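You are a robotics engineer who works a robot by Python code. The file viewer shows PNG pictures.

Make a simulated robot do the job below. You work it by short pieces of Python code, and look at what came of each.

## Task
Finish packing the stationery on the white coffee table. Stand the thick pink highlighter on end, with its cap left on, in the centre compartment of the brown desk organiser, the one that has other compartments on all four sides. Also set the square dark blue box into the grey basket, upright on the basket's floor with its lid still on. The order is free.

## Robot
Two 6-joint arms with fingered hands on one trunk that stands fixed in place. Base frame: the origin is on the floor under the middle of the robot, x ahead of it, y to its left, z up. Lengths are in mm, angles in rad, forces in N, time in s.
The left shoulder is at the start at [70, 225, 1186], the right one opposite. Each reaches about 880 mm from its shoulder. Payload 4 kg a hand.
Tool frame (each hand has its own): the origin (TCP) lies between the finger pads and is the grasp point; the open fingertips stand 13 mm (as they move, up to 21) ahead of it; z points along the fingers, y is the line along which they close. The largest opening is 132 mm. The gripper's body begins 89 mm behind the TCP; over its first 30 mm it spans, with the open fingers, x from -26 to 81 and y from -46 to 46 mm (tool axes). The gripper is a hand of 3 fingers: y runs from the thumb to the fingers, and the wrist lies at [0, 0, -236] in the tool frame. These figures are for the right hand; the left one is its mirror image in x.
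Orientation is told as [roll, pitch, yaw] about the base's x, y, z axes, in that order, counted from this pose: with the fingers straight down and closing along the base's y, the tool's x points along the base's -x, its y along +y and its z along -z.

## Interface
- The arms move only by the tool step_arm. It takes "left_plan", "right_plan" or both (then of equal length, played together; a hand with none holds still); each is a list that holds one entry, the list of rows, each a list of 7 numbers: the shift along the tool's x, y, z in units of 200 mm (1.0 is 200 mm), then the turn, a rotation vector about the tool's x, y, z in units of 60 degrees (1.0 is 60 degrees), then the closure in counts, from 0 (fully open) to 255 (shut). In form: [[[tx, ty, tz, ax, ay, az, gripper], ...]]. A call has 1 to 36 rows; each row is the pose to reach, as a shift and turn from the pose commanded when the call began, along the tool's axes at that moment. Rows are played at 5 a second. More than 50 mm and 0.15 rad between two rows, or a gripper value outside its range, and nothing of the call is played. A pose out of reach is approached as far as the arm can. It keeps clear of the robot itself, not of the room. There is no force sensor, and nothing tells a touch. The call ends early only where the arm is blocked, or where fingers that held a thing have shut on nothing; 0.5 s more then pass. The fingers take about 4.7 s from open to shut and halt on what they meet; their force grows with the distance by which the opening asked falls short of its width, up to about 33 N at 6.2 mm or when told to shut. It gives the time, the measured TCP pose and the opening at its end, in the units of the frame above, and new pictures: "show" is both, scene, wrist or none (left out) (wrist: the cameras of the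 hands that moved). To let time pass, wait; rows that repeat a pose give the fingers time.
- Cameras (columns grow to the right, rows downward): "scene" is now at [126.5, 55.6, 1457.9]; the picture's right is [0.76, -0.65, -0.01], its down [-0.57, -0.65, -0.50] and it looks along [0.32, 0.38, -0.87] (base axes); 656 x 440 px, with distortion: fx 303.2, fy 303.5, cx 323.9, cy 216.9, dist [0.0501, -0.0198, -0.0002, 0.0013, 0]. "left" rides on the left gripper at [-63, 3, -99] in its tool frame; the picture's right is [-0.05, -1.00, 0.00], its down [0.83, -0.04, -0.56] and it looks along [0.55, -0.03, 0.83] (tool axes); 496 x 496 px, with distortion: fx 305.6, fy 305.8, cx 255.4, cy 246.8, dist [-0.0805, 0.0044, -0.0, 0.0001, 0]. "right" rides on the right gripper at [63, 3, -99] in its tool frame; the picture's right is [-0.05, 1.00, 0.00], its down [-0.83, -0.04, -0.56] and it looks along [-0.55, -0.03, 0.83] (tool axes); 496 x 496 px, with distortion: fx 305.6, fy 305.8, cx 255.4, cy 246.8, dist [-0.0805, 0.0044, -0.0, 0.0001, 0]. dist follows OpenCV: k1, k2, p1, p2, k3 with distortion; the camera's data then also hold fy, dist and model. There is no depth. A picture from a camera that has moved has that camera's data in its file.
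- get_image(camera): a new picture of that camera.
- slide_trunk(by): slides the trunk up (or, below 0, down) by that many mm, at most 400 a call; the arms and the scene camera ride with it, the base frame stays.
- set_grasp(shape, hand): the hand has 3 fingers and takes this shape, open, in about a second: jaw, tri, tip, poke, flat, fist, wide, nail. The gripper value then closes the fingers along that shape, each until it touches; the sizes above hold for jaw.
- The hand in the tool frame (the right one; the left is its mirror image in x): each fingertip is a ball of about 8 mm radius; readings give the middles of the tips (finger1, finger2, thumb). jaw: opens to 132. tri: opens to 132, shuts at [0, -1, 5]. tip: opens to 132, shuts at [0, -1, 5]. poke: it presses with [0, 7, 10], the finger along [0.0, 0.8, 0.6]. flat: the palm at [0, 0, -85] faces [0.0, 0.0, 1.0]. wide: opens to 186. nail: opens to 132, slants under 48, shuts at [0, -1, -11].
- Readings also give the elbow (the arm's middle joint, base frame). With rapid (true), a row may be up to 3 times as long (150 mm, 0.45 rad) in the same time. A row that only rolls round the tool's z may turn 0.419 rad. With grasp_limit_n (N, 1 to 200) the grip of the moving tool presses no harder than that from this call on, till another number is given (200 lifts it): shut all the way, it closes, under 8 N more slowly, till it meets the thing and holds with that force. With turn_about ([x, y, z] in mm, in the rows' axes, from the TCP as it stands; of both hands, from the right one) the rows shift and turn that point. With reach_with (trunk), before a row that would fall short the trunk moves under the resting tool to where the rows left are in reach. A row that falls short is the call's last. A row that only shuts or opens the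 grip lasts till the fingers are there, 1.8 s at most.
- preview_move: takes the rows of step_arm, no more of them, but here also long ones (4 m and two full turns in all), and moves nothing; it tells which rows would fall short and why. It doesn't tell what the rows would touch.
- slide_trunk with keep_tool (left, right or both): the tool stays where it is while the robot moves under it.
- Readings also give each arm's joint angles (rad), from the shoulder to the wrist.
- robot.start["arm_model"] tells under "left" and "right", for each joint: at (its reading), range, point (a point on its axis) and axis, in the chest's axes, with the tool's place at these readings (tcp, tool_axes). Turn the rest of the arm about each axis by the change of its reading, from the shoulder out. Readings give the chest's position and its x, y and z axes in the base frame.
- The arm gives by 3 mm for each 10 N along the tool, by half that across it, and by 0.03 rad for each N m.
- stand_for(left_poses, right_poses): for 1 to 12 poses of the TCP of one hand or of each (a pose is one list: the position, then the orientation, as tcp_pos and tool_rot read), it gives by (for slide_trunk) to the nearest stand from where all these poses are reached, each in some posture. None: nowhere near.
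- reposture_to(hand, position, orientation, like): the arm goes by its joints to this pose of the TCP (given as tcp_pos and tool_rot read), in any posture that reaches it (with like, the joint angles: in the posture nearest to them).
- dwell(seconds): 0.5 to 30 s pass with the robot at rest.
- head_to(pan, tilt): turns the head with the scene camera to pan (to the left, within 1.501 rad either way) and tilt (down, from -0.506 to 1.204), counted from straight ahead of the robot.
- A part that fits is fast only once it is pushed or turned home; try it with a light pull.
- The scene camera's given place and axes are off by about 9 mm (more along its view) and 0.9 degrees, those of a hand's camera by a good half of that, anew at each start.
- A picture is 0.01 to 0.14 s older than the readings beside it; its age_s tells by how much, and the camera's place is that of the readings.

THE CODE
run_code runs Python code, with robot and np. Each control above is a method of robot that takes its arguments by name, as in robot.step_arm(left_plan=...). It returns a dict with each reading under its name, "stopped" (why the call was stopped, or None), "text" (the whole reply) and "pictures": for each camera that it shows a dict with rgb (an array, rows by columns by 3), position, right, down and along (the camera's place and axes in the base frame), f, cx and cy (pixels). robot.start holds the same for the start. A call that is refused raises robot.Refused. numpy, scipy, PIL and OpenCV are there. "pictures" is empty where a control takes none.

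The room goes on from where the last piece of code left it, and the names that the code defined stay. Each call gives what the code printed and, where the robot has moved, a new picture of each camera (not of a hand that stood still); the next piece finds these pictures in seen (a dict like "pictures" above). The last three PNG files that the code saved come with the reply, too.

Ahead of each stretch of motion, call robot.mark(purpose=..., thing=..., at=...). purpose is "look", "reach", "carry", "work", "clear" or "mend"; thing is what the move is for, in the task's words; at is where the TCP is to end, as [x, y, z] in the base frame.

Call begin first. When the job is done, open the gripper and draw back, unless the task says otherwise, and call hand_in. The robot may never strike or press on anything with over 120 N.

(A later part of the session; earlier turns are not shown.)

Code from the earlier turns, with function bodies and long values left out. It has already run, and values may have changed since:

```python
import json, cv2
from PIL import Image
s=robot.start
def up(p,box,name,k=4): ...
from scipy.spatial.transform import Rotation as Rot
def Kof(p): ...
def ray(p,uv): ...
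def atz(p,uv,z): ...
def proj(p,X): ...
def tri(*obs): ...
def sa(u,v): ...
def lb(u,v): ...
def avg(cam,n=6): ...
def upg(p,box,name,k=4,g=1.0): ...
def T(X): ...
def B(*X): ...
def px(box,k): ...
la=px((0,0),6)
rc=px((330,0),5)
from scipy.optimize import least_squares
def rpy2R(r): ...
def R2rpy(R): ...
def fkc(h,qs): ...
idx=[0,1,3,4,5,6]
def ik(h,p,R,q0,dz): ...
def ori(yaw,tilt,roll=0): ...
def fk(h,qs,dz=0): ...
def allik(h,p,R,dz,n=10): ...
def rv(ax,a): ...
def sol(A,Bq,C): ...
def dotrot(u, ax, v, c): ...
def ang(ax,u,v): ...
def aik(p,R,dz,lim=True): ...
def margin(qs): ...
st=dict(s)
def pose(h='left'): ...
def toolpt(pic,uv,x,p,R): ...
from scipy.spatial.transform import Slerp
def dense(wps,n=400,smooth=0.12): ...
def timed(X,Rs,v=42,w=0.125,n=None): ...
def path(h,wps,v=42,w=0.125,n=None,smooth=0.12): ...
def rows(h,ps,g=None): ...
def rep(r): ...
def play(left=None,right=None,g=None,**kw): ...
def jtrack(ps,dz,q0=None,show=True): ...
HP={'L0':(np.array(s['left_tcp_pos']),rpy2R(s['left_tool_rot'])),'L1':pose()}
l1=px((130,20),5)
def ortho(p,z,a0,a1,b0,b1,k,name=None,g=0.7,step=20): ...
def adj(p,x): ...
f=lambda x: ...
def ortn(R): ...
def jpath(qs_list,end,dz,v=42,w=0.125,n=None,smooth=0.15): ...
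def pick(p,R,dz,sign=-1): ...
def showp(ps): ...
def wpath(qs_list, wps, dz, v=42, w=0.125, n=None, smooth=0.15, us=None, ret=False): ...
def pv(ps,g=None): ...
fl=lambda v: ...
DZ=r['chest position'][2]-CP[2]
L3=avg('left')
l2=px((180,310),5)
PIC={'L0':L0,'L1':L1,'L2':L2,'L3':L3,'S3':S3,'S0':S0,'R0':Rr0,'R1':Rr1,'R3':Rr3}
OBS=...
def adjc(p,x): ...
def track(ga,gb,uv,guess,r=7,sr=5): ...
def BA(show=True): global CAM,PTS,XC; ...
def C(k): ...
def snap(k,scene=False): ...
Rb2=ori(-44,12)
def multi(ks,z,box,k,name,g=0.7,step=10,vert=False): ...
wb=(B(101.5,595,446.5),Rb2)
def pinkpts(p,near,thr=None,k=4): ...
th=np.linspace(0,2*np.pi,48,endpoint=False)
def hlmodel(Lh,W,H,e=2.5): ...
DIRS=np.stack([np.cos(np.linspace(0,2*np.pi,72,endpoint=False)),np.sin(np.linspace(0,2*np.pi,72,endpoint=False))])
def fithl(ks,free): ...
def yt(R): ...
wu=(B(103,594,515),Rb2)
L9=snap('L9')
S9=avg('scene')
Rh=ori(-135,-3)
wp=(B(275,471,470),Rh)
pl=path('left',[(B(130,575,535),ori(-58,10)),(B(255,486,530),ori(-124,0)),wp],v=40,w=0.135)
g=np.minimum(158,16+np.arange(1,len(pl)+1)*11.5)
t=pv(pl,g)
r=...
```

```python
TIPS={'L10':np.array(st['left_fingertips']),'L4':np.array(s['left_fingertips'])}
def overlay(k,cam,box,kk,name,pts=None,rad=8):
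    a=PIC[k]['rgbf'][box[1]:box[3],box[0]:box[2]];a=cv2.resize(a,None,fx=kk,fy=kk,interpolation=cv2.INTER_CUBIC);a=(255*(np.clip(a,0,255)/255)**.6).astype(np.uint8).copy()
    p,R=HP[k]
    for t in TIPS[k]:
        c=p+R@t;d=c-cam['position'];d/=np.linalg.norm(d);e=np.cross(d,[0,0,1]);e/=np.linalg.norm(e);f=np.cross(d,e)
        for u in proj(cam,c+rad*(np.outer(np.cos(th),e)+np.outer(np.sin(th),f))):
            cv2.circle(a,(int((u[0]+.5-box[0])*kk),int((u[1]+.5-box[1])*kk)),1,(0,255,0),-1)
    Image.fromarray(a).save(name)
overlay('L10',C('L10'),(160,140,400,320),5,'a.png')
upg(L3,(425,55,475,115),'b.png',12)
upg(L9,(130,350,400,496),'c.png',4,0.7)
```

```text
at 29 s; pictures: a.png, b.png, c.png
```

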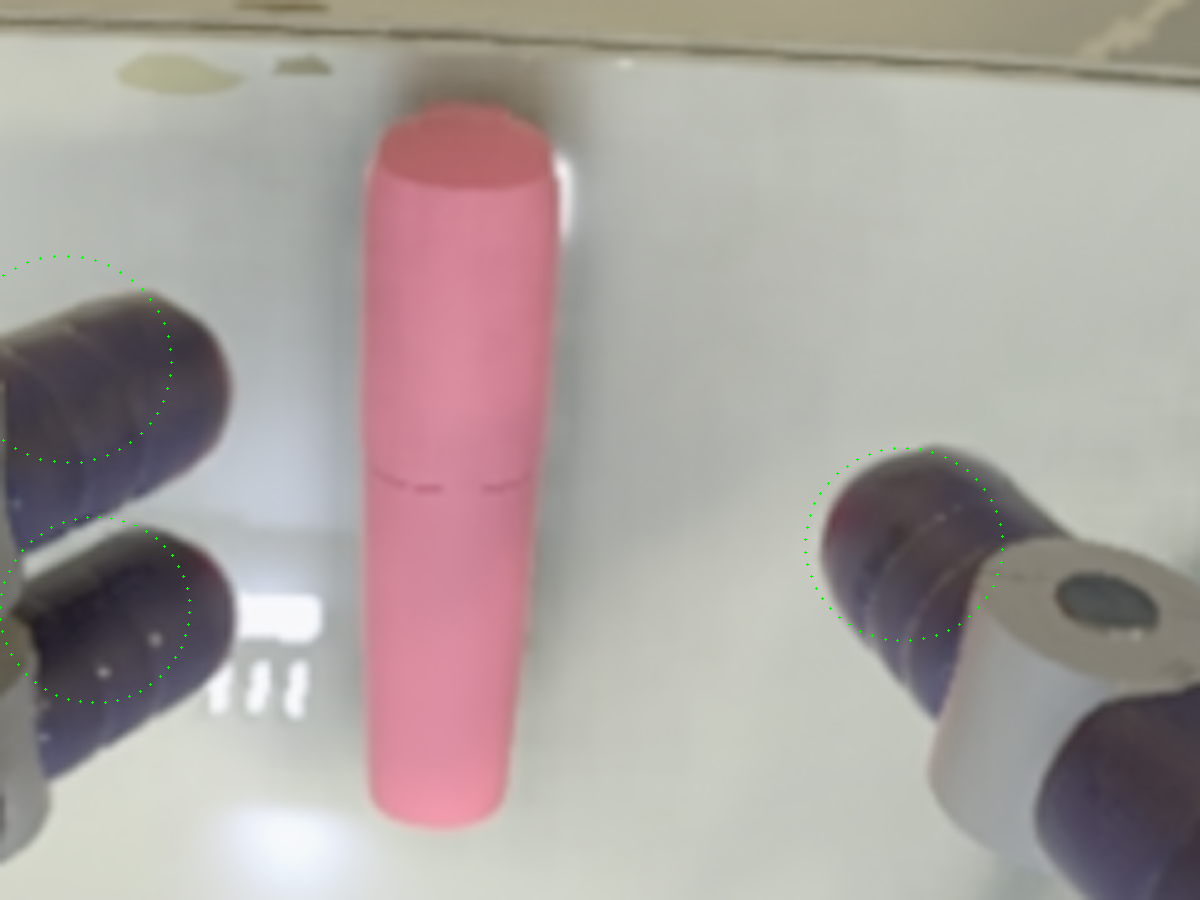

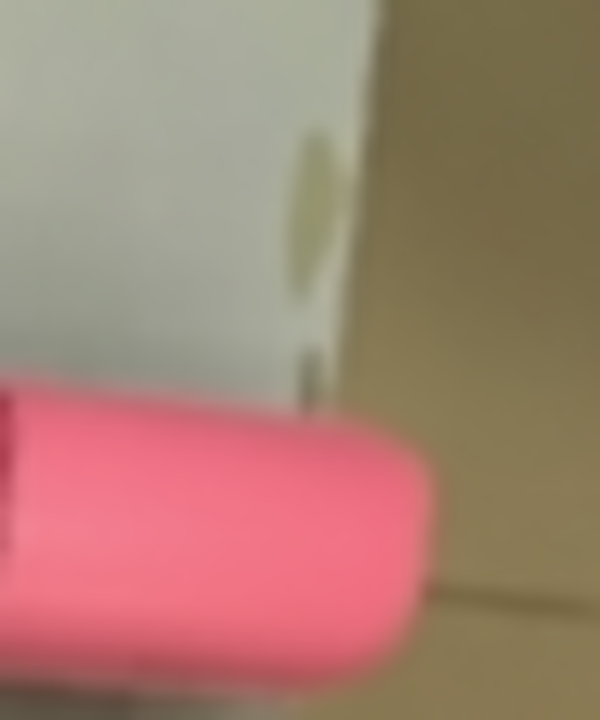

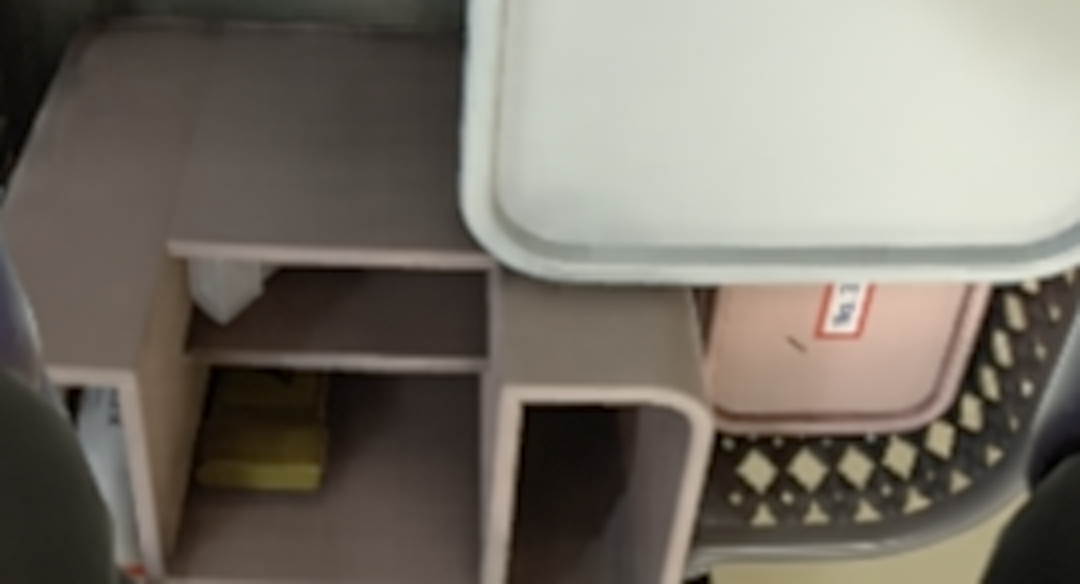

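```python
l10=px((160,140),5);l7=px((130,350),4)
OBS['stain']['L10']=l10(176,75);OBS['stain']['L3']=px((425,55),12)(312,208)
for n,u7,u9 in [('d1R',(505,342),(513,393)),('d1l',(487,543),None),('d2l',(177,531),None),('d2r',(198,314),(186,356)),('d2R',(140,326),(125,379)),('scr',(780,306),(796,344)),('yel',(265,428),(260,473))]:
    OBS[n]['L7']=l7(*u7)
    if u9: OBS[n]['L9']=l7(*u9)
ALL=dict(PIC)
def runBA():
    global PIC
    ALL.update(PIC);PIC={k:v for k,v in ALL.items() if any(k in o for o in OBS.values())};BA();PIC=dict(ALL)
runBA()
def fithl(ks,free,x0):
    cs={k:pinkpts(PIC[k],B(x0[:3]),thr=38 if k=='L10' else None) for k in ks};D={}
    for k in ks:
        v=np.linalg.svd(cs[k]-cs[k].mean(0),full_matrices=False)[2][1];D[k]=np.c_[DIRS,np.array([v]*6+[-v]*6).T]
    sup={k:(cs[k]@D[k]).max(0) for k in ks}
    def f(x):
        M=B(hlmodel(*x[4:8])@(rv([0,0,1],x[3])@rv([1,0,0],x[8])).T+x[:3]);o=[]
        for i,k in enumerate(ks):
            o.append(((proj(C(k),M)+x[9+2*i:11+2*i])@D[k]).max(0)-sup[k]);o.append(x[9+2*i:11+2*i]*(0.5 if k in free else 1.5))
        return np.concatenate(o+[[(x[7]-2.5)]])
    r=least_squares(f,np.r_[x0,0,np.zeros(2*len(ks))]);print(r.x.round(3),np.std(r.fun));return r.x
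hx=fithl(['L10','L3','R0','R1','S3'],['R0','R1','S3'],[272,500,415,0,100,22,15,2.5])
for z in (422,426): print([T(atz(C('L10'),l10(*u),z)).round(1) for u in [(465,188),(452,490),(440,828)]])
print(T(atz(C('L10'),l10(470,42),406)))
```

```text
[[-0.98  -3.188 -2.561  0.003 -0.001 -0.002]
 [ 3.584  3.024  4.914 -0.006 -0.004  0.003]
 [-7.552  3.174 -5.047  0.002  0.002 -0.014]
 [-0.557  0.354  1.349 -0.    -0.    -0.   ]] 
 sd [1.792 1.691 2.988 0.004 0.005 0.003]
d1L [-136.4  580.2  492.9] sd [2.1 2.  4.4] res 0.5
d1R [-45.4 582.5 493.6] sd [1.9 1.5 3.7] res 0.7
d1l [-109.   581.6  492.6] sd [2.  1.7 3.8] res 1.1
d2l [-109.8  643.2  491.7] sd [2.  1.9 3.8] res 0.5
d2r [-77. 643. 467.] sd [2.  1.8 3.9] res 0.7
d2R [-47.3 646.2 492.6] sd [1.9 1.7 3.7] res 0.4
label [-84.8 504.5 445.1] sd [2.  1.5 4. ] res 0.5
scr [-98.7 513.5 444.4] sd [2.1 1.6 4. ] res 0.5
yel [-102.8  628.2  473.9] sd [2.  1.8 3.9] res 0.3
pen1 [-146.5  613.9  551.1] sd [2.1 2.3 4.4] res 0.2
corner [-197.5  443.8  399.2] sd [2.9 2.1 5.5] res 0.6
stain [307.7 455.7 412.2] sd [1.4 1.7 3.4] res 0.4
farc [855.6 973.2 409.9] sd [11.   4.2  7.7] res 0.2
nrc [853.4 455.5 408.6] sd [4.4 3.3 4.7] res 0.2
lidFL [286.7 726.5 452. ] sd [2.  1.2 3.2] res 0.8
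lidNL [286.9 665.2 452.1] sd [1.9 1.1 3.2] res 0.7
mk [ 90.5 755.8 413.5] sd [2.2 1.6 3.7] res 0.2
[277.337 503.623 421.938  -0.     93.346  19.158  19.059   2.496  -0.042  -0.57   -0.503   2.698  -0.006   1.933  -0.954   1.476   0.509   0.677   0.898] 0.717277098432753
[array([277.6, 462.5, 422. ]), array([277.4, 499.4, 422. ]), array([276.8, 555.6, 422. ])]
[array([277.6, 460.7, 426. ]), array([277.5, 496.6, 426. ]), array([276.9, 551.2, 426. ])]
[277.627 453.043 406.   ]
at 29 s; pictures: none, as the robot has not moved
```

```python
wg=(B(278,475,428),Rh)
pl=path('left',[wg],v=18);g=np.linspace(163,178,len(pl));t=pv(pl,g);print(t)
if t.startswith('every'):
    robot.mark(purpose='reach',thing='thick pink highlighter',at=fl(wg[0]))
    r=play(pl,g=g);print(r['left_fingertips'])
    L11=snap('L11');TIPS['L11']=np.array(st['left_fingertips'])
    overlay('L11',C('L11'),(140,150,380,370),4,'a.png')
```

```text
every row is in reach
t 30.7 stopped None chest [16.6, 0.3, 867.9] [0.0192, -0.0001, 0.9998]
left tab [277.2 475.3 427.5] err [-0.8  0.3 -0.5] [ 0.002  0.006 -0.003] w 37.9 q [1.96, -0.276, 0.0, 1.588, 0.157, -0.321, -0.677]
right tab [477.8 266.2 468.9] err [-2.2 -3.8 -2.7] [ 0.011 -0.006 -0.002] w 132.0 q [2.084, -0.243, 0.0, 1.681, 0.298, -0.374, -1.625]
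[[-12.1, 27.5, 5.7], [11.8, 28.6, 5.9], [-0.3, -29.3, 4.8]]
at 31 s; pictures: scene, left, a.png
```

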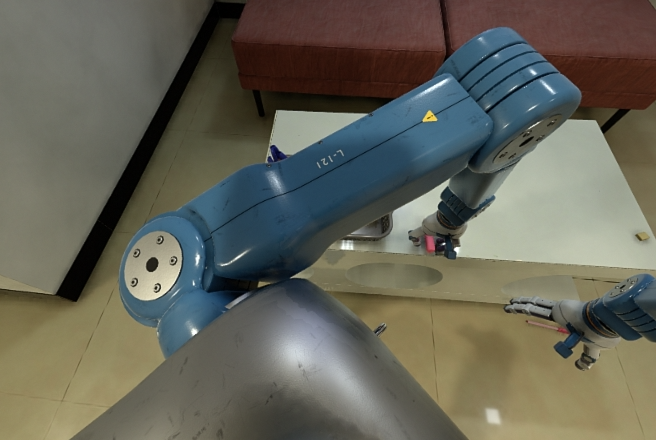

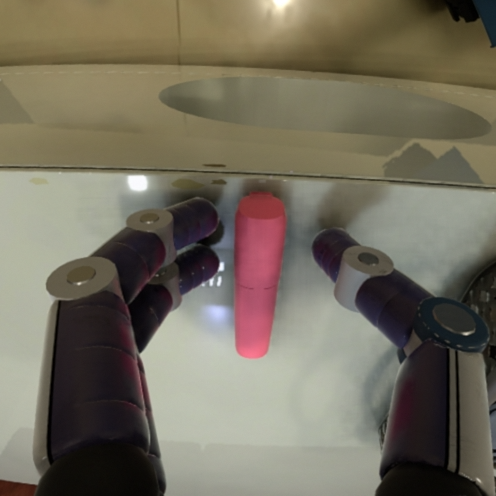

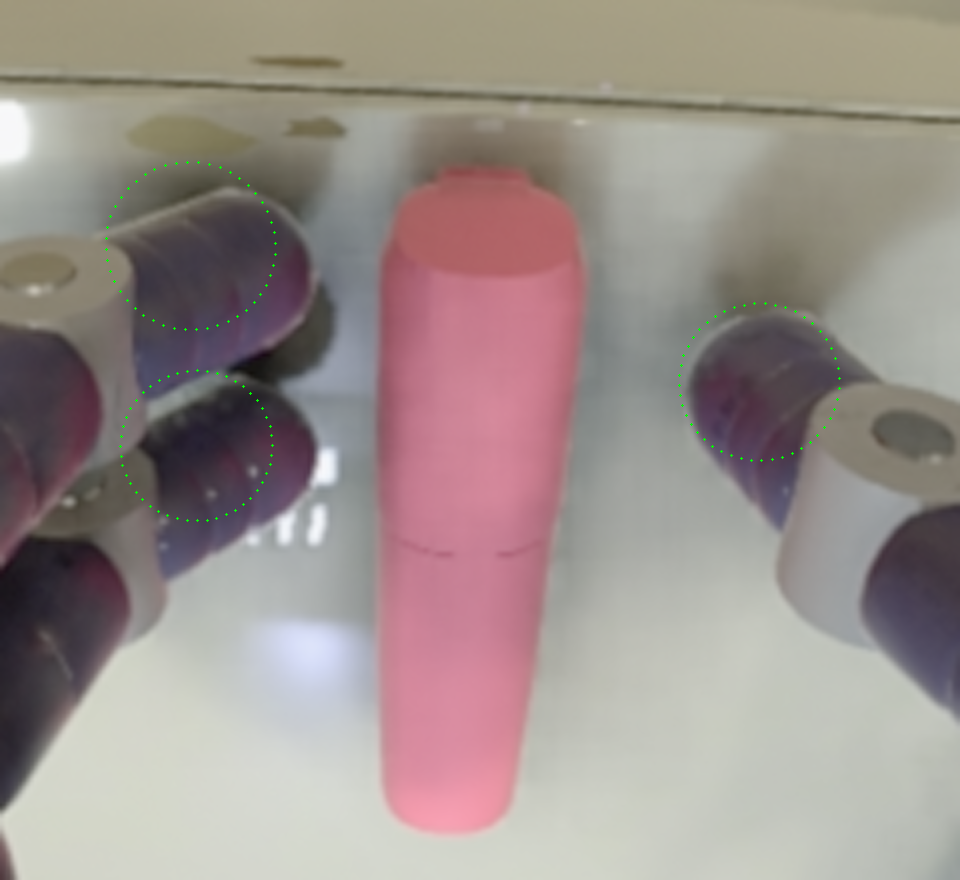

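```python
wg=(B(279,477.5,427),Rh)
r=play([wg,wg],g=[185,255],grasp_limit_n=10);print(r['left_fingertips'])
L12=snap('L12');TIPS['L12']=np.array(st['left_fingertips'])
overlay('L12',C('L12'),(140,150,380,370),4,'a.png')
```

```text
t 32.2 stopped None chest [16.7, 0.3, 867.9] [0.0192, 0.0, 0.9998]
left tab [279.6 477.3 426.4] err [ 0.6 -0.2 -0.6] [ 0.002  0.006 -0.003] w 17.4 q [1.955, -0.272, 0.0, 1.578, 0.147, -0.326, -0.67]
right tab [477.7 266.2 468.9] err [-2.3 -3.8 -2.7] [ 0.011 -0.006 -0.002] w 132.0 q [2.084, -0.243, 0.0, 1.681, 0.298, -0.374, -1.625]
[[-11.8, 16.6, 5.0], [12.3, 16.7, 5.1], [0.6, -17.8, 3.9]]
at 32 s; pictures: scene, left, a.png
```

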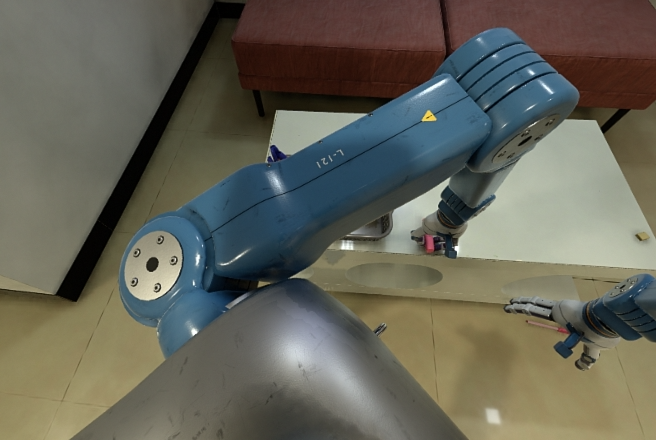

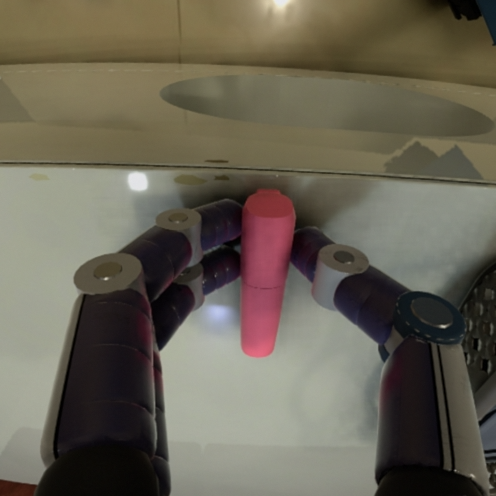

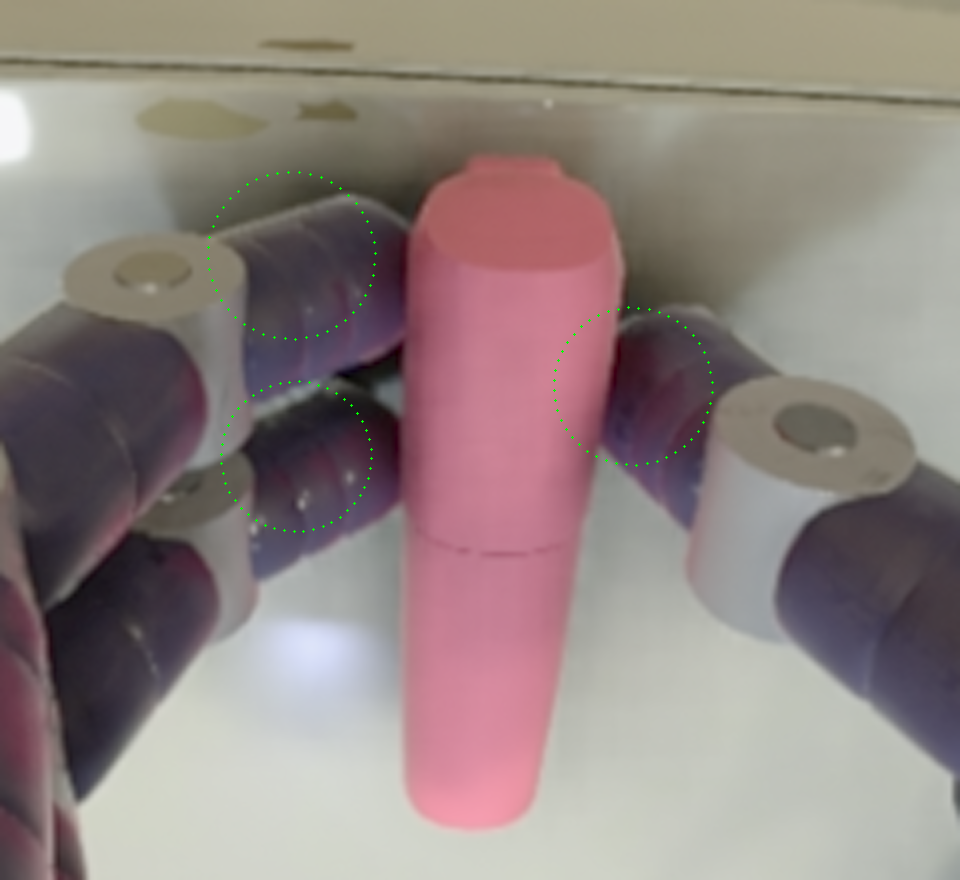

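```python
l11=px((140,150),4)
OBS['stain']['L11']=l11(188,137);OBS['stain']['L12']=l11(197,120)
OBS['st2']={'L10':l10(303,66),'L11':l11(316,127),'L12':l11(327,112),'R0':rc(115,243)}
runBA()
_pp=pinkpts
def pinkpts(p,near,thr=None,k=4):
    d=np.linalg.norm(p['position']-near);return _pp(p,near,42 if d<220 else thr,k)
hx=fithl(['L10','L11','L3','R0','S3'],['R0','S3'],[277,503,421,0,94,20,18,2.5])
p,R=HP['L12'];Rx=rv([0,0,1],hx[3])@rv([1,0,0],hx[8])
for sg in(-1,1): print(R.T@(B(hx[:3]+Rx@[0,sg*hx[4]/2,0])-p))
for z in (3,5): print(toolpt(C('L12'),l11(519,218),-20,p,R), [ (lambda o,d:(R.T@(o-p))+(R.T@d)*(zz-(R.T@(o-p))[2])/(R.T@d)[2])(*ray(C('L12'),l11(*u))) for u,zz in [((519,218),z-2),((497,500),z+1),((470,785),z+6)]])
```

```text
[[-1.9   -2.867 -2.886  0.003 -0.001 -0.002]
 [ 3.885  3.098  4.918 -0.006 -0.004  0.003]
 [-7.802  2.279 -5.819  0.002  0.001 -0.014]
 [-0.406  0.461  1.405 -0.    -0.    -0.001]] 
 sd [1.703 1.666 2.992 0.003 0.004 0.003]
d1L [-137.1  580.9  493. ] sd [2.1 1.8 4.4] res 0.5
d1R [-46.1 583.3 493.8] sd [1.8 1.3 3.7] res 0.7
d1l [-109.7  582.3  492.7] sd [2.  1.6 3.8] res 1.1
d2l [-110.5  644.1  491.8] sd [2.  1.7 3.9] res 0.5
d2r [-77.7 643.8 467.1] sd [2.  1.6 3.9] res 0.7
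d2R [-47.9 647.  492.7] sd [1.9 1.5 3.7] res 0.4
label [-85.4 505.2 445.2] sd [2.  1.4 4. ] res 0.5
scr [-99.4 514.1 444.5] sd [2.1 1.4 4. ] res 0.4
yel [-103.5  629.   473.9] sd [2.  1.7 3.9] res 0.3
pen1 [-147.3  614.7  551.2] sd [2.1 2.2 4.5] res 0.3
corner [-198.2  444.4  399.2] sd [2.9 2.  5.5] res 0.6
stain [307.5 456.3 412.2] sd [1.4 1.6 3.3] res 0.4
farc [855.5 974.1 410.1] sd [11.   4.1  7.7] res 0.2
nrc [853.6 456.2 408.6] sd [4.4 3.2 4.7] res 0.2
lidFL [286.5 727.4 452.3] sd [2.  1.  3.2] res 0.8
lidNL [286.6 666.  452.4] sd [1.9 0.9 3.2] res 0.7
mk [ 90.2 756.6 413.7] sd [2.2 1.5 3.7] res 0.2
st2 [294.5 453.9 414.2] sd [1.5 1.5 3.8] res 0.2
[277.676 504.388 421.594   0.001  93.83   18.754  18.84    2.322  -0.053   0.13   -0.206  -0.339  -0.403   2.903   0.454   2.402  -1.393   0.506   0.826] 0.7697923159391318
[-19.863  -1.791   1.273]
[73.432 -2.169 11.273]
[-20.     -3.143  -2.186] [array([-18.486,  -3.375,   1.   ]), array([16.737, -3.853,  4.   ]), array([71.207, -4.009,  9.   ])]
[-20.     -3.143  -2.186] [array([-17.536,  -3.52 ,   3.   ]), array([18.335, -4.003,  6.   ]), array([73.728, -4.156, 11.   ])]
at 32 s; pictures: none, as the robot has not moved
```

```python
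HT=np.array([-19.5,-3.4,1.]);HB=np.array([73,-4,10.5])
Ro=ori(70,84.2);print(T(Ro@(HB-HT)))
def holdat(a,b,z,Ro=Ro): return (B(a,b,z)-Ro@HB,Ro)
pre=holdat(-90,596,522);print(T(pre[0]))
def report(pl):
    Q=jtrack(pl,DZ,show=False)
    for (p,R),qq in zip(pl,Q): print(T(p).round(),'end',T(p+R@HB).round(),'cam',T(p+R@[-70,3,-99]).round(),'wr',T(p+R@[0,0,-236]).round(),'el',T(fk('left',qq,DZ)[2][3]).round(),qq[idx].round(2))
    print(len(pl),pv(pl))
lift=(B(268,482,500),Rh)
plA=path('left',[lift,pre],v=40,w=0.135,smooth=0.06);report(plA)
ql=pick(*lift,DZ);qe=pick(*pre,DZ)
```

```text
[  0.5     0.348 -92.987]
[-92.328 591.528 595.687]
[277. 478. 441.] end [273. 552. 434.] cam [280. 403. 536.] wr [277. 466. 677.] el [173. 369. 962.] [ 2.   -0.27  1.61  0.19 -0.34 -0.71]
[272. 480. 469.] end [269. 554. 463.] cam [275. 405. 565.] wr [273. 468. 705.] el [167. 361. 987.] [ 2.09 -0.27  1.67  0.24 -0.36 -0.77]
[259. 485. 501.] end [258. 558. 494.] cam [263. 411. 597.] wr [270. 475. 736.] el [ 157.  357. 1011.] [ 2.17 -0.26  1.71  0.19 -0.45 -0.79]
[242. 490. 507.] end [248. 563. 498.] cam [248. 417. 604.] wr [273. 483. 741.] el [ 155.  362. 1011.] [ 2.17 -0.24  1.68  0.06 -0.55 -0.79]
[225. 495. 511.] end [237. 567. 500.] cam [233. 424. 609.] wr [277. 488. 742.] el [ 153.  366. 1009.] [ 2.16 -0.23  1.66 -0.04 -0.64 -0.81]
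[209. 500. 516.] end [226. 571. 502.] cam [218. 430. 614.] wr [280. 492. 741.] el [ 153.  369. 1006.] [ 2.15 -0.23  1.63 -0.12 -0.72 -0.85]
[192. 505. 520.] end [214. 573. 503.] cam [204. 436. 619.] wr [282. 494. 738.] el [ 154.  371. 1003.] [ 2.14 -0.22  1.62 -0.2  -0.79 -0.89]
[175. 510. 525.] end [202. 576. 504.] cam [190. 442. 624.] wr [283. 494. 734.] el [155. 372. 999.] [ 2.12 -0.22  1.61 -0.28 -0.86 -0.93]
[159. 515. 529.] end [190. 578. 505.] cam [175. 447. 628.] wr [283. 492. 729.] el [157. 372. 996.] [ 2.11 -0.23  1.61 -0.35 -0.92 -0.98]
[142. 520. 533.] end [176. 579. 505.] cam [161. 452. 632.] wr [281. 489. 722.] el [159. 372. 992.] [ 2.1  -0.23  1.61 -0.43 -0.96 -1.02]
[126. 525. 538.] end [162. 580. 505.] cam [147. 458. 636.] wr [277. 484. 714.] el [161. 371. 989.] [ 2.09 -0.24  1.63 -0.51 -1.   -1.06]
[109. 530. 542.] end [148. 581. 505.] cam [133. 462. 640.] wr [271. 478. 705.] el [163. 370. 985.] [ 2.08 -0.24  1.65 -0.59 -1.03 -1.09]
[ 92. 535. 547.] end [132. 582. 505.] cam [119. 467. 643.] wr [263. 470. 696.] el [165. 370. 982.] [ 2.07 -0.25  1.69 -0.68 -1.05 -1.12]
[ 76. 540. 551.] end [116. 582. 505.] cam [104. 471. 647.] wr [252. 462. 687.] el [166. 369. 979.] [ 2.06 -0.26  1.73 -0.77 -1.07 -1.14]
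[ 59. 545. 555.] end [ 98. 583. 505.] cam [ 89. 476. 650.] wr [239. 453. 677.] el [168. 369. 976.] [ 2.05 -0.26  1.77 -0.86 -1.08 -1.15]
[ 43. 551. 560.] end [ 80. 583. 505.] cam [ 75. 480. 653.] wr [223. 443. 667.] el [169. 370. 973.] [ 2.04 -0.26  1.83 -0.97 -1.1  -1.15]
[ 26. 556. 564.] end [ 62. 584. 506.] cam [ 59. 483. 656.] wr [205. 434. 658.] el [169. 372. 969.] [ 2.02 -0.25  1.88 -1.08 -1.12 -1.15]
[  9. 561. 569.] end [ 42. 584. 507.] cam [ 44. 487. 659.] wr [184. 424. 649.] el [168. 377. 964.] [ 2.   -0.24  1.95 -1.21 -1.14 -1.13]
[ -7. 566. 573.] end [ 22. 585. 508.] cam [ 28. 491. 661.] wr [160. 414. 641.] el [165. 386. 959.] [ 1.98 -0.21  2.01 -1.34 -1.19 -1.11]
[-24. 571. 578.] end [  1. 586. 510.] cam [ 12. 494. 664.] wr [135. 405. 634.] el [159. 398. 952.] [ 1.96 -0.17  2.08 -1.47 -1.25 -1.08]
[-41. 576. 582.] end [-21. 588. 512.] cam [ -4. 497. 667.] wr [106. 397. 628.] el [148. 416. 944.] [ 1.93 -0.11  2.14 -1.62 -1.34 -1.06]
[-57. 581. 586.] end [-43. 590. 515.] cam [-20. 501. 669.] wr [ 76. 390. 624.] el [130. 439. 934.] [ 1.9  -0.02  2.2  -1.77 -1.47 -1.06]
[-74. 586. 591.] end [-65. 593. 518.] cam [-37. 504. 672.] wr [ 44. 384. 621.] el [102. 468. 923.] [ 1.86  0.11  2.26 -1.94 -1.62 -1.09]
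[-86. 590. 594.] end [-82. 595. 521.] cam [-50. 506. 674.] wr [ 20. 380. 620.] el [ 71. 492. 914.] [ 1.84  0.23  2.3  -2.08 -1.76 -1.15]
[-92. 592. 596.] end [-90. 596. 522.] cam [-56. 507. 675.] wr [  7. 379. 620.] el [ 51. 504. 909.] [ 1.83  0.3   2.32 -2.16 -1.83 -1.19]
25 every row is in reach
at 32 s; pictures: scene
```

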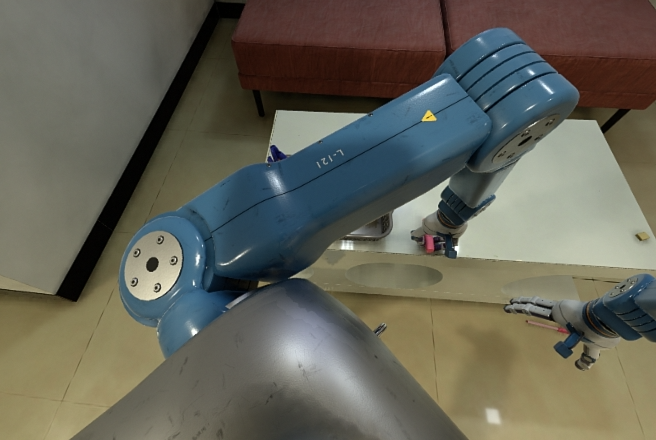

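```python
pre=holdat(-92,597,514)
lift=(B(268,482,512),Rh)
mid=(B(-50,580,594),Slerp([0,1],Rot.from_matrix([Rh,Ro]))(0.88).as_matrix())
pl=path('left',[lift,mid,pre],v=30,w=0.135,smooth=0.06);report(pl)
if pv(pl).startswith('every'):
    robot.mark(purpose='carry',thing='thick pink highlighter',at=fl(holdat(-93.5,599,445)[0]))
    r=play(pl);print(r['left_fingertips'])
    L13=snap('L13');S13=avg('scene');PIC['S13']=S13
    upg(L13,(130,150,400,496),'a.png',3,0.7)
    upg(S13,(240,110,400,260),'b.png',6,0.7)
```

```text
[278. 478. 438.] end [274. 552. 431.] cam [281. 403. 533.] wr [278. 466. 673.] el [174. 369. 959.] [ 1.99 -0.27  1.61  0.18 -0.33 -0.71]
[275. 479. 459.] end [271. 553. 452.] cam [278. 404. 554.] wr [275. 467. 695.] el [170. 364. 978.] [ 2.06 -0.28  1.65  0.23 -0.35 -0.75]
[271. 481. 488.] end [267. 554. 481.] cam [274. 406. 583.] wr [271. 469. 723.] el [ 163.  356. 1001.] [ 2.14 -0.28  1.7   0.26 -0.39 -0.79]
[259. 485. 513.] end [259. 558. 505.] cam [263. 410. 608.] wr [270. 475. 748.] el [ 155.  352. 1019.] [ 2.2  -0.27  1.72  0.2  -0.47 -0.8 ]
[242. 490. 519.] end [248. 563. 510.] cam [248. 417. 616.] wr [273. 483. 752.] el [ 152.  357. 1020.] [ 2.2  -0.25  1.7   0.08 -0.56 -0.8 ]
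[226. 495. 523.] end [237. 567. 512.] cam [233. 424. 621.] wr [277. 488. 753.] el [ 151.  362. 1018.] [ 2.19 -0.24  1.67 -0.02 -0.65 -0.83]
[209. 500. 527.] end [226. 571. 513.] cam [218. 430. 626.] wr [279. 492. 752.] el [ 150.  365. 1015.] [ 2.18 -0.23  1.65 -0.11 -0.73 -0.86]
[192. 505. 532.] end [214. 574. 515.] cam [204. 436. 630.] wr [282. 494. 750.] el [ 151.  367. 1011.] [ 2.17 -0.22  1.63 -0.19 -0.81 -0.9 ]
[175. 511. 536.] end [202. 576. 515.] cam [190. 442. 635.] wr [283. 495. 745.] el [ 152.  368. 1008.] [ 2.15 -0.22  1.62 -0.27 -0.87 -0.95]
[159. 516. 540.] end [190. 578. 516.] cam [175. 448. 639.] wr [282. 493. 740.] el [ 154.  369. 1004.] [ 2.14 -0.23  1.62 -0.34 -0.93 -0.99]
[142. 521. 544.] end [176. 580. 516.] cam [161. 453. 643.] wr [281. 490. 733.] el [ 156.  369. 1001.] [ 2.13 -0.23  1.63 -0.42 -0.97 -1.03]
[125. 526. 549.] end [162. 581. 516.] cam [147. 458. 647.] wr [277. 485. 725.] el [158. 368. 997.] [ 2.12 -0.24  1.64 -0.5  -1.01 -1.07]
[109. 531. 553.] end [147. 582. 516.] cam [133. 463. 651.] wr [271. 479. 716.] el [160. 367. 994.] [ 2.11 -0.24  1.67 -0.58 -1.03 -1.11]
[ 92. 536. 557.] end [132. 583. 516.] cam [118. 468. 654.] wr [263. 471. 707.] el [162. 367. 991.] [ 2.1  -0.25  1.7  -0.67 -1.05 -1.14]
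[ 75. 541. 562.] end [115. 583. 516.] cam [104. 472. 657.] wr [252. 463. 697.] el [164. 366. 988.] [ 2.09 -0.26  1.74 -0.76 -1.07 -1.16]
[ 59. 547. 566.] end [ 98. 584. 516.] cam [ 89. 477. 660.] wr [239. 454. 687.] el [166. 366. 985.] [ 2.08 -0.26  1.79 -0.86 -1.08 -1.17]
[ 42. 552. 570.] end [ 80. 584. 516.] cam [ 74. 481. 663.] wr [223. 445. 678.] el [166. 367. 982.] [ 2.07 -0.26  1.85 -0.96 -1.1  -1.17]
[ 25. 557. 575.] end [ 61. 585. 516.] cam [ 59. 485. 666.] wr [204. 435. 668.] el [166. 370. 978.] [ 2.05 -0.25  1.9  -1.08 -1.11 -1.16]
[  9. 562. 579.] end [ 41. 586. 517.] cam [ 43. 488. 669.] wr [183. 425. 659.] el [165. 375. 974.] [ 2.04 -0.24  1.97 -1.2  -1.14 -1.14]
[ -8. 567. 583.] end [ 21. 587. 518.] cam [ 28. 492. 671.] wr [160. 416. 651.] el [162. 384. 968.] [ 2.02 -0.21  2.03 -1.33 -1.18 -1.12]
[-25. 572. 587.] end [  0. 588. 520.] cam [ 12. 495. 674.] wr [134. 407. 644.] el [156. 397. 962.] [ 1.99 -0.17  2.1  -1.48 -1.25 -1.09]
[-41. 577. 591.] end [-21. 590. 521.] cam [ -5. 499. 676.] wr [106. 399. 638.] el [145. 415. 954.] [ 1.96 -0.1   2.16 -1.62 -1.34 -1.07]
[-58. 582. 592.] end [-44. 592. 521.] cam [-21. 502. 676.] wr [ 75. 391. 630.] el [127. 441. 941.] [ 1.92 -0.01  2.22 -1.78 -1.47 -1.07]
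[-75. 587. 590.] end [-66. 594. 517.] cam [-39. 505. 672.] wr [ 43. 385. 620.] el [ 99. 471. 922.] [ 1.86  0.12  2.26 -1.95 -1.63 -1.09]
[-88. 591. 589.] end [-83. 596. 515.] cam [-52. 507. 669.] wr [ 18. 381. 614.] el [ 69. 494. 908.] [ 1.82  0.24  2.29 -2.09 -1.76 -1.14]
[-94. 593. 588.] end [-92. 597. 514.] cam [-58. 508. 667.] wr [  5. 380. 612.] el [ 51. 506. 901.] [ 1.8   0.3   2.3  -2.17 -1.83 -1.18]
26 every row is in reach
t 38.5 stopped None chest [16.6, 0.5, 867.9] [0.0192, 0.0001, 0.9998]
left tab [-94.5 592.7 588. ] err [-0.1  0.2  0.3] [-0.003  0.005 -0.003] w 17.4 q [1.798, 0.304, 0.0, 2.299, -2.171, -1.831, -1.183]
right tab [477.7 266.3 468.9] err [-2.3 -3.7 -2.7] [ 0.011 -0.006 -0.002] w 132.0 q [2.084, -0.243, 0.0, 1.681, 0.298, -0.374, -1.625]
[[-11.8, 16.6, 5.0], [12.3, 16.7, 5.1], [0.6, -17.8, 3.9]]
at 39 s; pictures: scene, left, a.png, b.png
```

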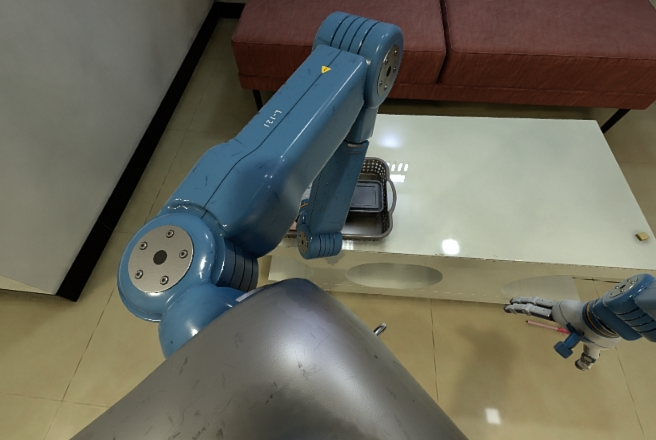

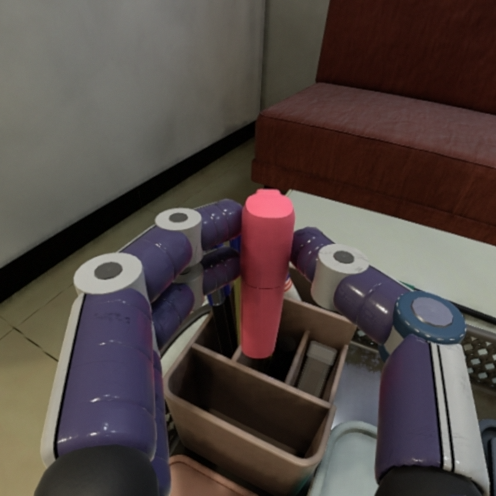

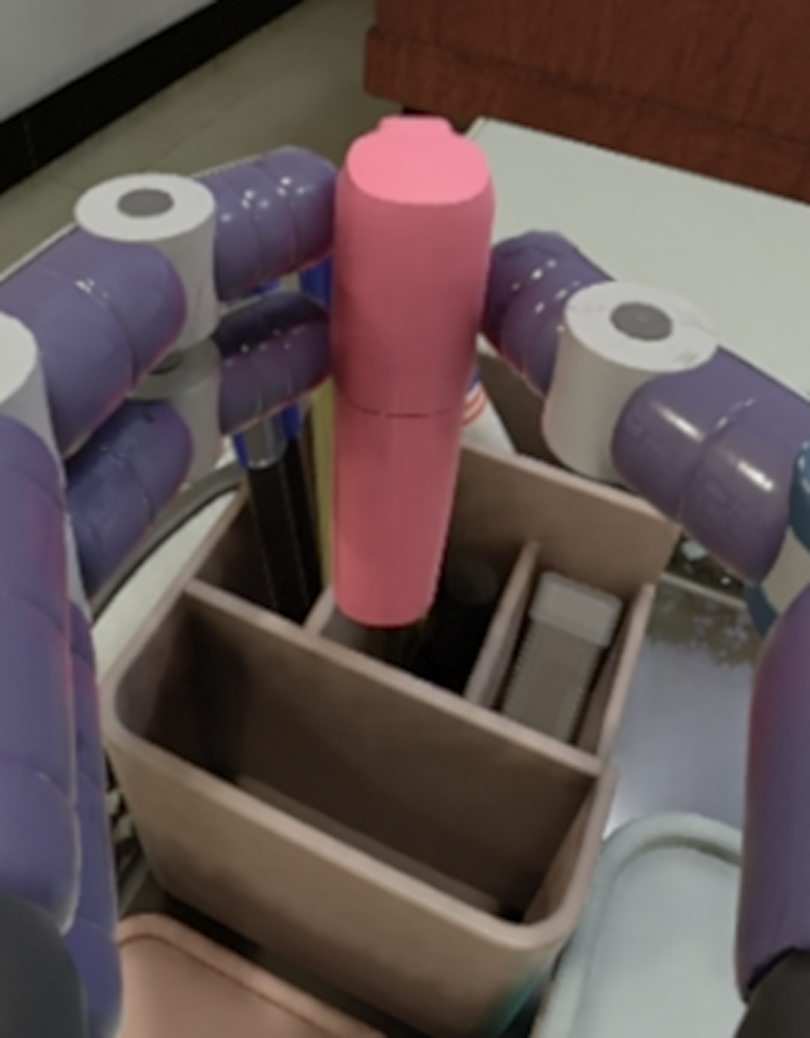

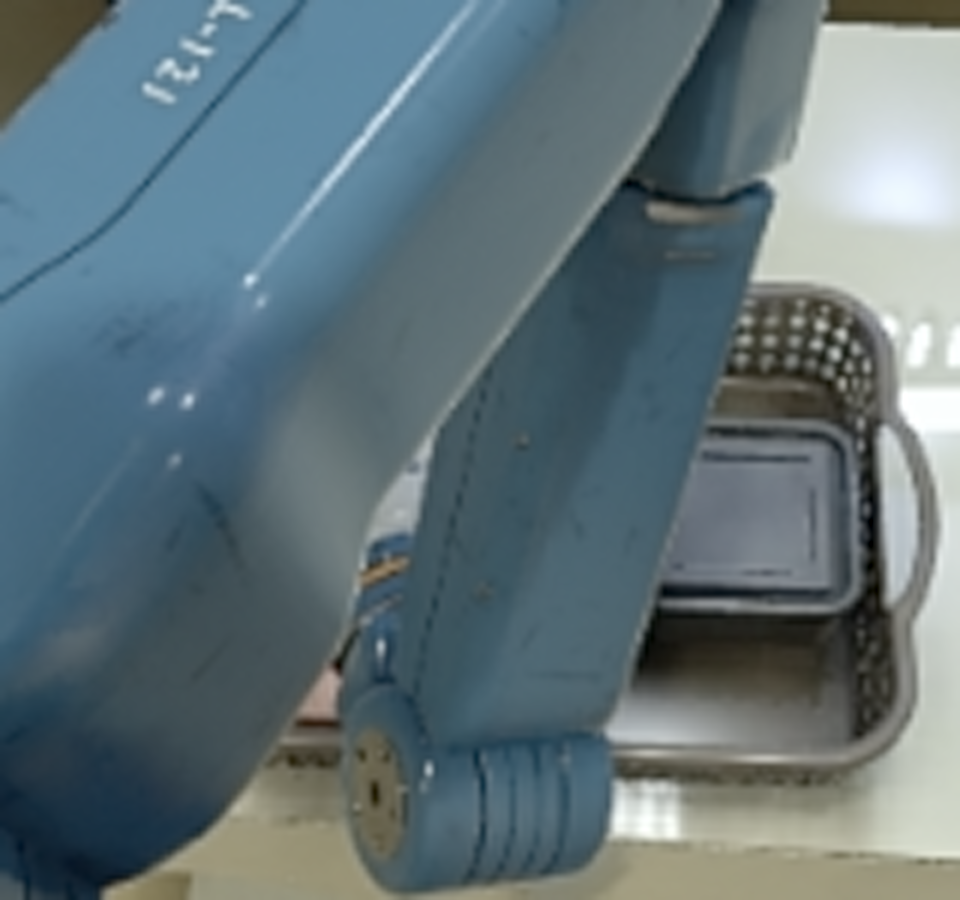

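```python
l13=px((130,150),3)
o13={'d1L':l13(186,583),'d1R':l13(606,768),'d1l':l13(304,635),'d2r':l13(532,543),'d2R':l13(675,524)}
c13=C('L13')
for n,u in o13.items(): print(n,(proj(c13,PTS[n])[0]-u).round(1),T(atz(c13,u,PTS[n][2])-PTS[n]).round(1))
def shiftfit(cam,o):
    r=least_squares(lambda x:np.r_[np.concatenate([proj(cam,PTS[n]+x)[0]-u for n,u in o.items()])/.6,x/6],np.zeros(3));return T(r.x),r.fun.round(1)
sh,res=shiftfit(c13,o13);print(sh,res)
p,R=HP['L13']
print('bottom rel',T(p+R@HB)-sh,'top rel',T(p+R@HT)-sh)
for u in[(268,192),(258,355),(262,288)]: print(np.array(track(L12['rgbf'][...,0]-L12['rgbf'][...,1],L13['rgbf'][...,0]-L13['rgbf'][...,1],u,u)[0])-u)
def draw(k,cam,box,kk,name,polys,g=.6):
    a=PIC[k]['rgbf'][box[1]:box[3],box[0]:box[2]];a=cv2.resize(a,None,fx=kk,fy=kk,interpolation=cv2.INTER_CUBIC);a=(255*(np.clip(a,0,255)/255)**g).astype(np.uint8).copy()
    for X,col in polys:
        for u in proj(cam,X): cv2.circle(a,(int((u[0]+.5-box[0])*kk),int((u[1]+.5-box[1])*kk)),2,col,-1)
    Image.fromarray(a).save(name)
ring=np.stack([np.cos(th),np.sin(th),0*th],1)*9
pb=p+R@HB
draw('L13',c13,(160,280,370,480),5,'a.png',[(pb+ring,(0,255,0)),(np.r_[pb[:2],493+sh[2]]+ring,(255,255,0)),(np.array([PTS[n]+B(sh) for n in ['d1L','d1R','d1l','d2l','d2r','d2R','yel']]),(0,255,255))])
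```

```text
d1L [-8.5  9.2] [0.9 7.9 0. ]
d1R [-4.6 11.4] [0.6 7.1 0. ]
d1l [-8.1  9.4] [1.3 7.6 0. ]
d2r [-5.8  6.9] [2. 8. 0.]
d2R [-5.3  4.8] [2.5 5.7 0. ]
[ 1.367  7.572 -0.422] [ 0.5  1.8  2.3  0.3  0.1  0.6 -1.7  0.8 -2.1 -3.7  1.1  0.7 -0.1]
bottom rel [-93.835 589.398 514.714] top rel [-93.907 589.295 607.702]
[-1.55  0.15]
[0.25 1.15]
[ 0.45 -0.85]
at 39 s; pictures: a.png
```

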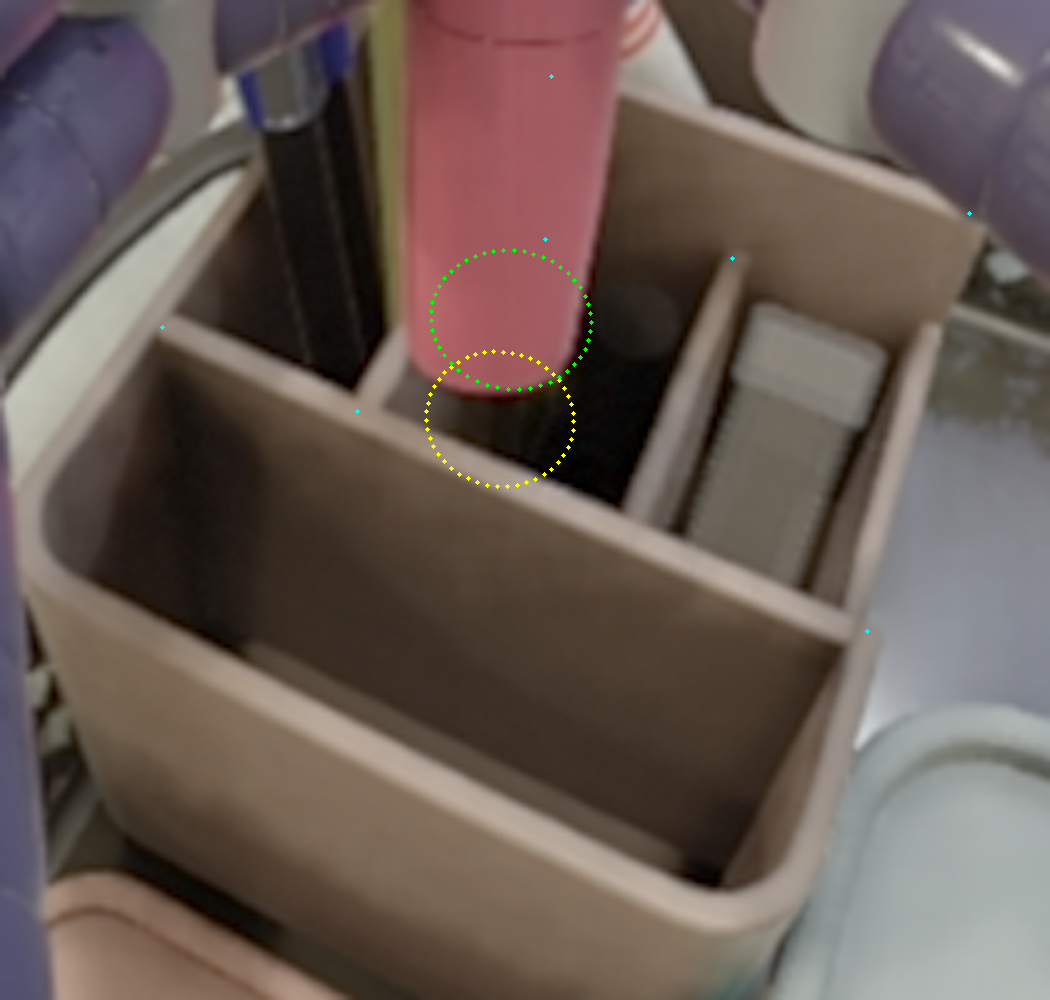

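```python
l13=px((160,280),5)
OBS['rw']={'L1':l1(462,228),'L2':l2(292,560),'L7':l7(184,208),'L9':l7(170,247)}
OBS['grey']={'L0':la(578,215),'L1':l1(337,441)}
OBS['FR']={'L0':la(1005,405),'L1':l1(822,648),'L2':l2(768,675),'L7':l7(678,355),'L9':l7(695,405)}
OBS['FL']={'L0':la(712,775),'L1':l1(450,992)}
runBA()
o13={'d1L':l13(165,322),'d1l':l13(362,405),'d1R':l13(858,638),'d2r':l13(737,262),'rw':l13(933,328),'grey':l13(638,320),'FL':l13(35,545),'FR':l13(765,915)}
c13=C('L13');sh,res=shiftfit(c13,o13);print(sh,res)
def pnp(cam,o):
    r=least_squares(lambda x:np.r_[np.concatenate([proj(adj(cam,x),PTS[n])[0]-u for n,u in o.items()])/.7,x[:3]/8,x[3:]/.02],np.zeros(6),x_scale=[1]*3+[.005]*3);print(T(r.x[:3]),T(r.x[3:]),r.fun.round(1));return r.x
x6=pnp(c13,o13);p,R=HP['L13']
def atdepth(u,X):
    o,d=ray(c13,u);return R.T@(o+d*np.linalg.norm(p+R@X-o)-p)
HB2=atdepth(l13(492,326),HB);HT2=atdepth(px((130,150),3)(417,167),HT);print(HB2,HT2)
def rel(X,cam,x6): return T(Rot.from_rotvec(x6[3:]).apply(X-cam['position'])+cam['position']+x6[:3])
print('pnp',rel(p+R@HB2,c13,x6),rel(p+R@HT2,c13,x6),'shift only',T(p+R@HB2)-sh,T(p+R@HT2)-sh)
Image.fromarray(np.hstack([ortho(C('L1'),493,-150,-35,535,670,5,None,.6,10),ortho(adj(c13,x6),493,-150,-35,535,670,5,None,.6,10)])).save('a.png')
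ortho(C('L1'),470,-125,-60,570,655,10,'b.png',.6,5);
```

```text
[[-1.857 -2.339 -3.085  0.004 -0.    -0.002]
 [ 4.12   3.086  4.642 -0.005 -0.004  0.003]
 [-7.765  1.501 -5.409  0.001  0.001 -0.014]
 [-0.292  0.391  1.552 -0.    -0.    -0.   ]] 
 sd [1.685 1.613 3.003 0.003 0.004 0.003]
d1L [-136.9  580.7  493.4] sd [2.1 1.8 4.4] res 0.4
d1R [-45.8 583.1 494.4] sd [1.8 1.3 3.7] res 0.8
d1l [-109.5  582.2  493.3] sd [2.  1.6 3.8] res 1.1
d2l [-110.3  643.8  492.4] sd [2.  1.7 3.9] res 0.4
d2r [-77.5 643.5 467.7] sd [2.  1.6 3.9] res 0.7
d2R [-47.8 646.7 493.2] sd [1.9 1.5 3.7] res 0.4
label [-85.  505.1 446. ] sd [2.  1.4 4. ] res 0.5
scr [-99.  514.  445.2] sd [2.1 1.4 4. ] res 0.5
yel [-103.2  628.7  474.5] sd [2.  1.7 3.9] res 0.4
pen1 [-147.1  614.5  551.7] sd [2.1 2.2 4.5] res 0.4
corner [-197.8  444.2  399.5] sd [2.9 2.  5.5] res 0.6
stain [307.2 456.2 413.2] sd [1.4 1.6 3.2] res 0.4
farc [855.4 974.7 410. ] sd [11.   4.1  7.7] res 0.2
nrc [853.4 456.4 408.5] sd [4.4 3.2 4.6] res 0.2
lidFL [286.2 727.1 452.7] sd [1.9 1.  3.2] res 0.8
lidNL [286.4 665.8 452.9] sd [1.9 0.9 3.2] res 0.7
mk [ 90.  756.3 414. ] sd [2.2 1.5 3.7] res 0.2
st2 [294.3 453.8 415.3] sd [1.5 1.5 3.7] res 0.2
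rw [-47.6 644.4 467.2] sd [2.  1.5 3.9] res 0.8
grey [-89.9 635.6 452.1] sd [2.  1.9 5.2] res 0.7
FR [-48.1 552.5 494.2] sd [1.8 1.3 3.7] res 0.6
FL [-137.8  550.7  490.5] sd [2.2 1.7 4.6] res 0.1
[ 2.226  7.804 -1.761] [ 1.2  3.1  0.6  3.   5.2 -1.6 -0.3 -0.4 -2.7  1.6 -2.1  1.8 -5.4 -1.1  1.6 -4.5  1.2  0.7 -0.3]
[-1.74  -3.259  5.288] [-0.026 -0.005  0.013] [ 2.   2.2  0.8  2.6  3.   0.5  1.1 -1.5 -1.2  0.8 -0.4 -0.3 -3.6 -1.7 -1.5 -2.3 -0.4 -0.1  0.7 -1.1  0.8  0.6]
[74.012 -2.12   9.4  ] [-16.632  -0.628  -0.103]
pnp [-95.86  587.474 516.242] [-97.087 589.171 607.372] shift only [-95.902 587.288 515.167] [-96.712 586.632 606.314]
at 39 s; pictures: a.png, b.png
```

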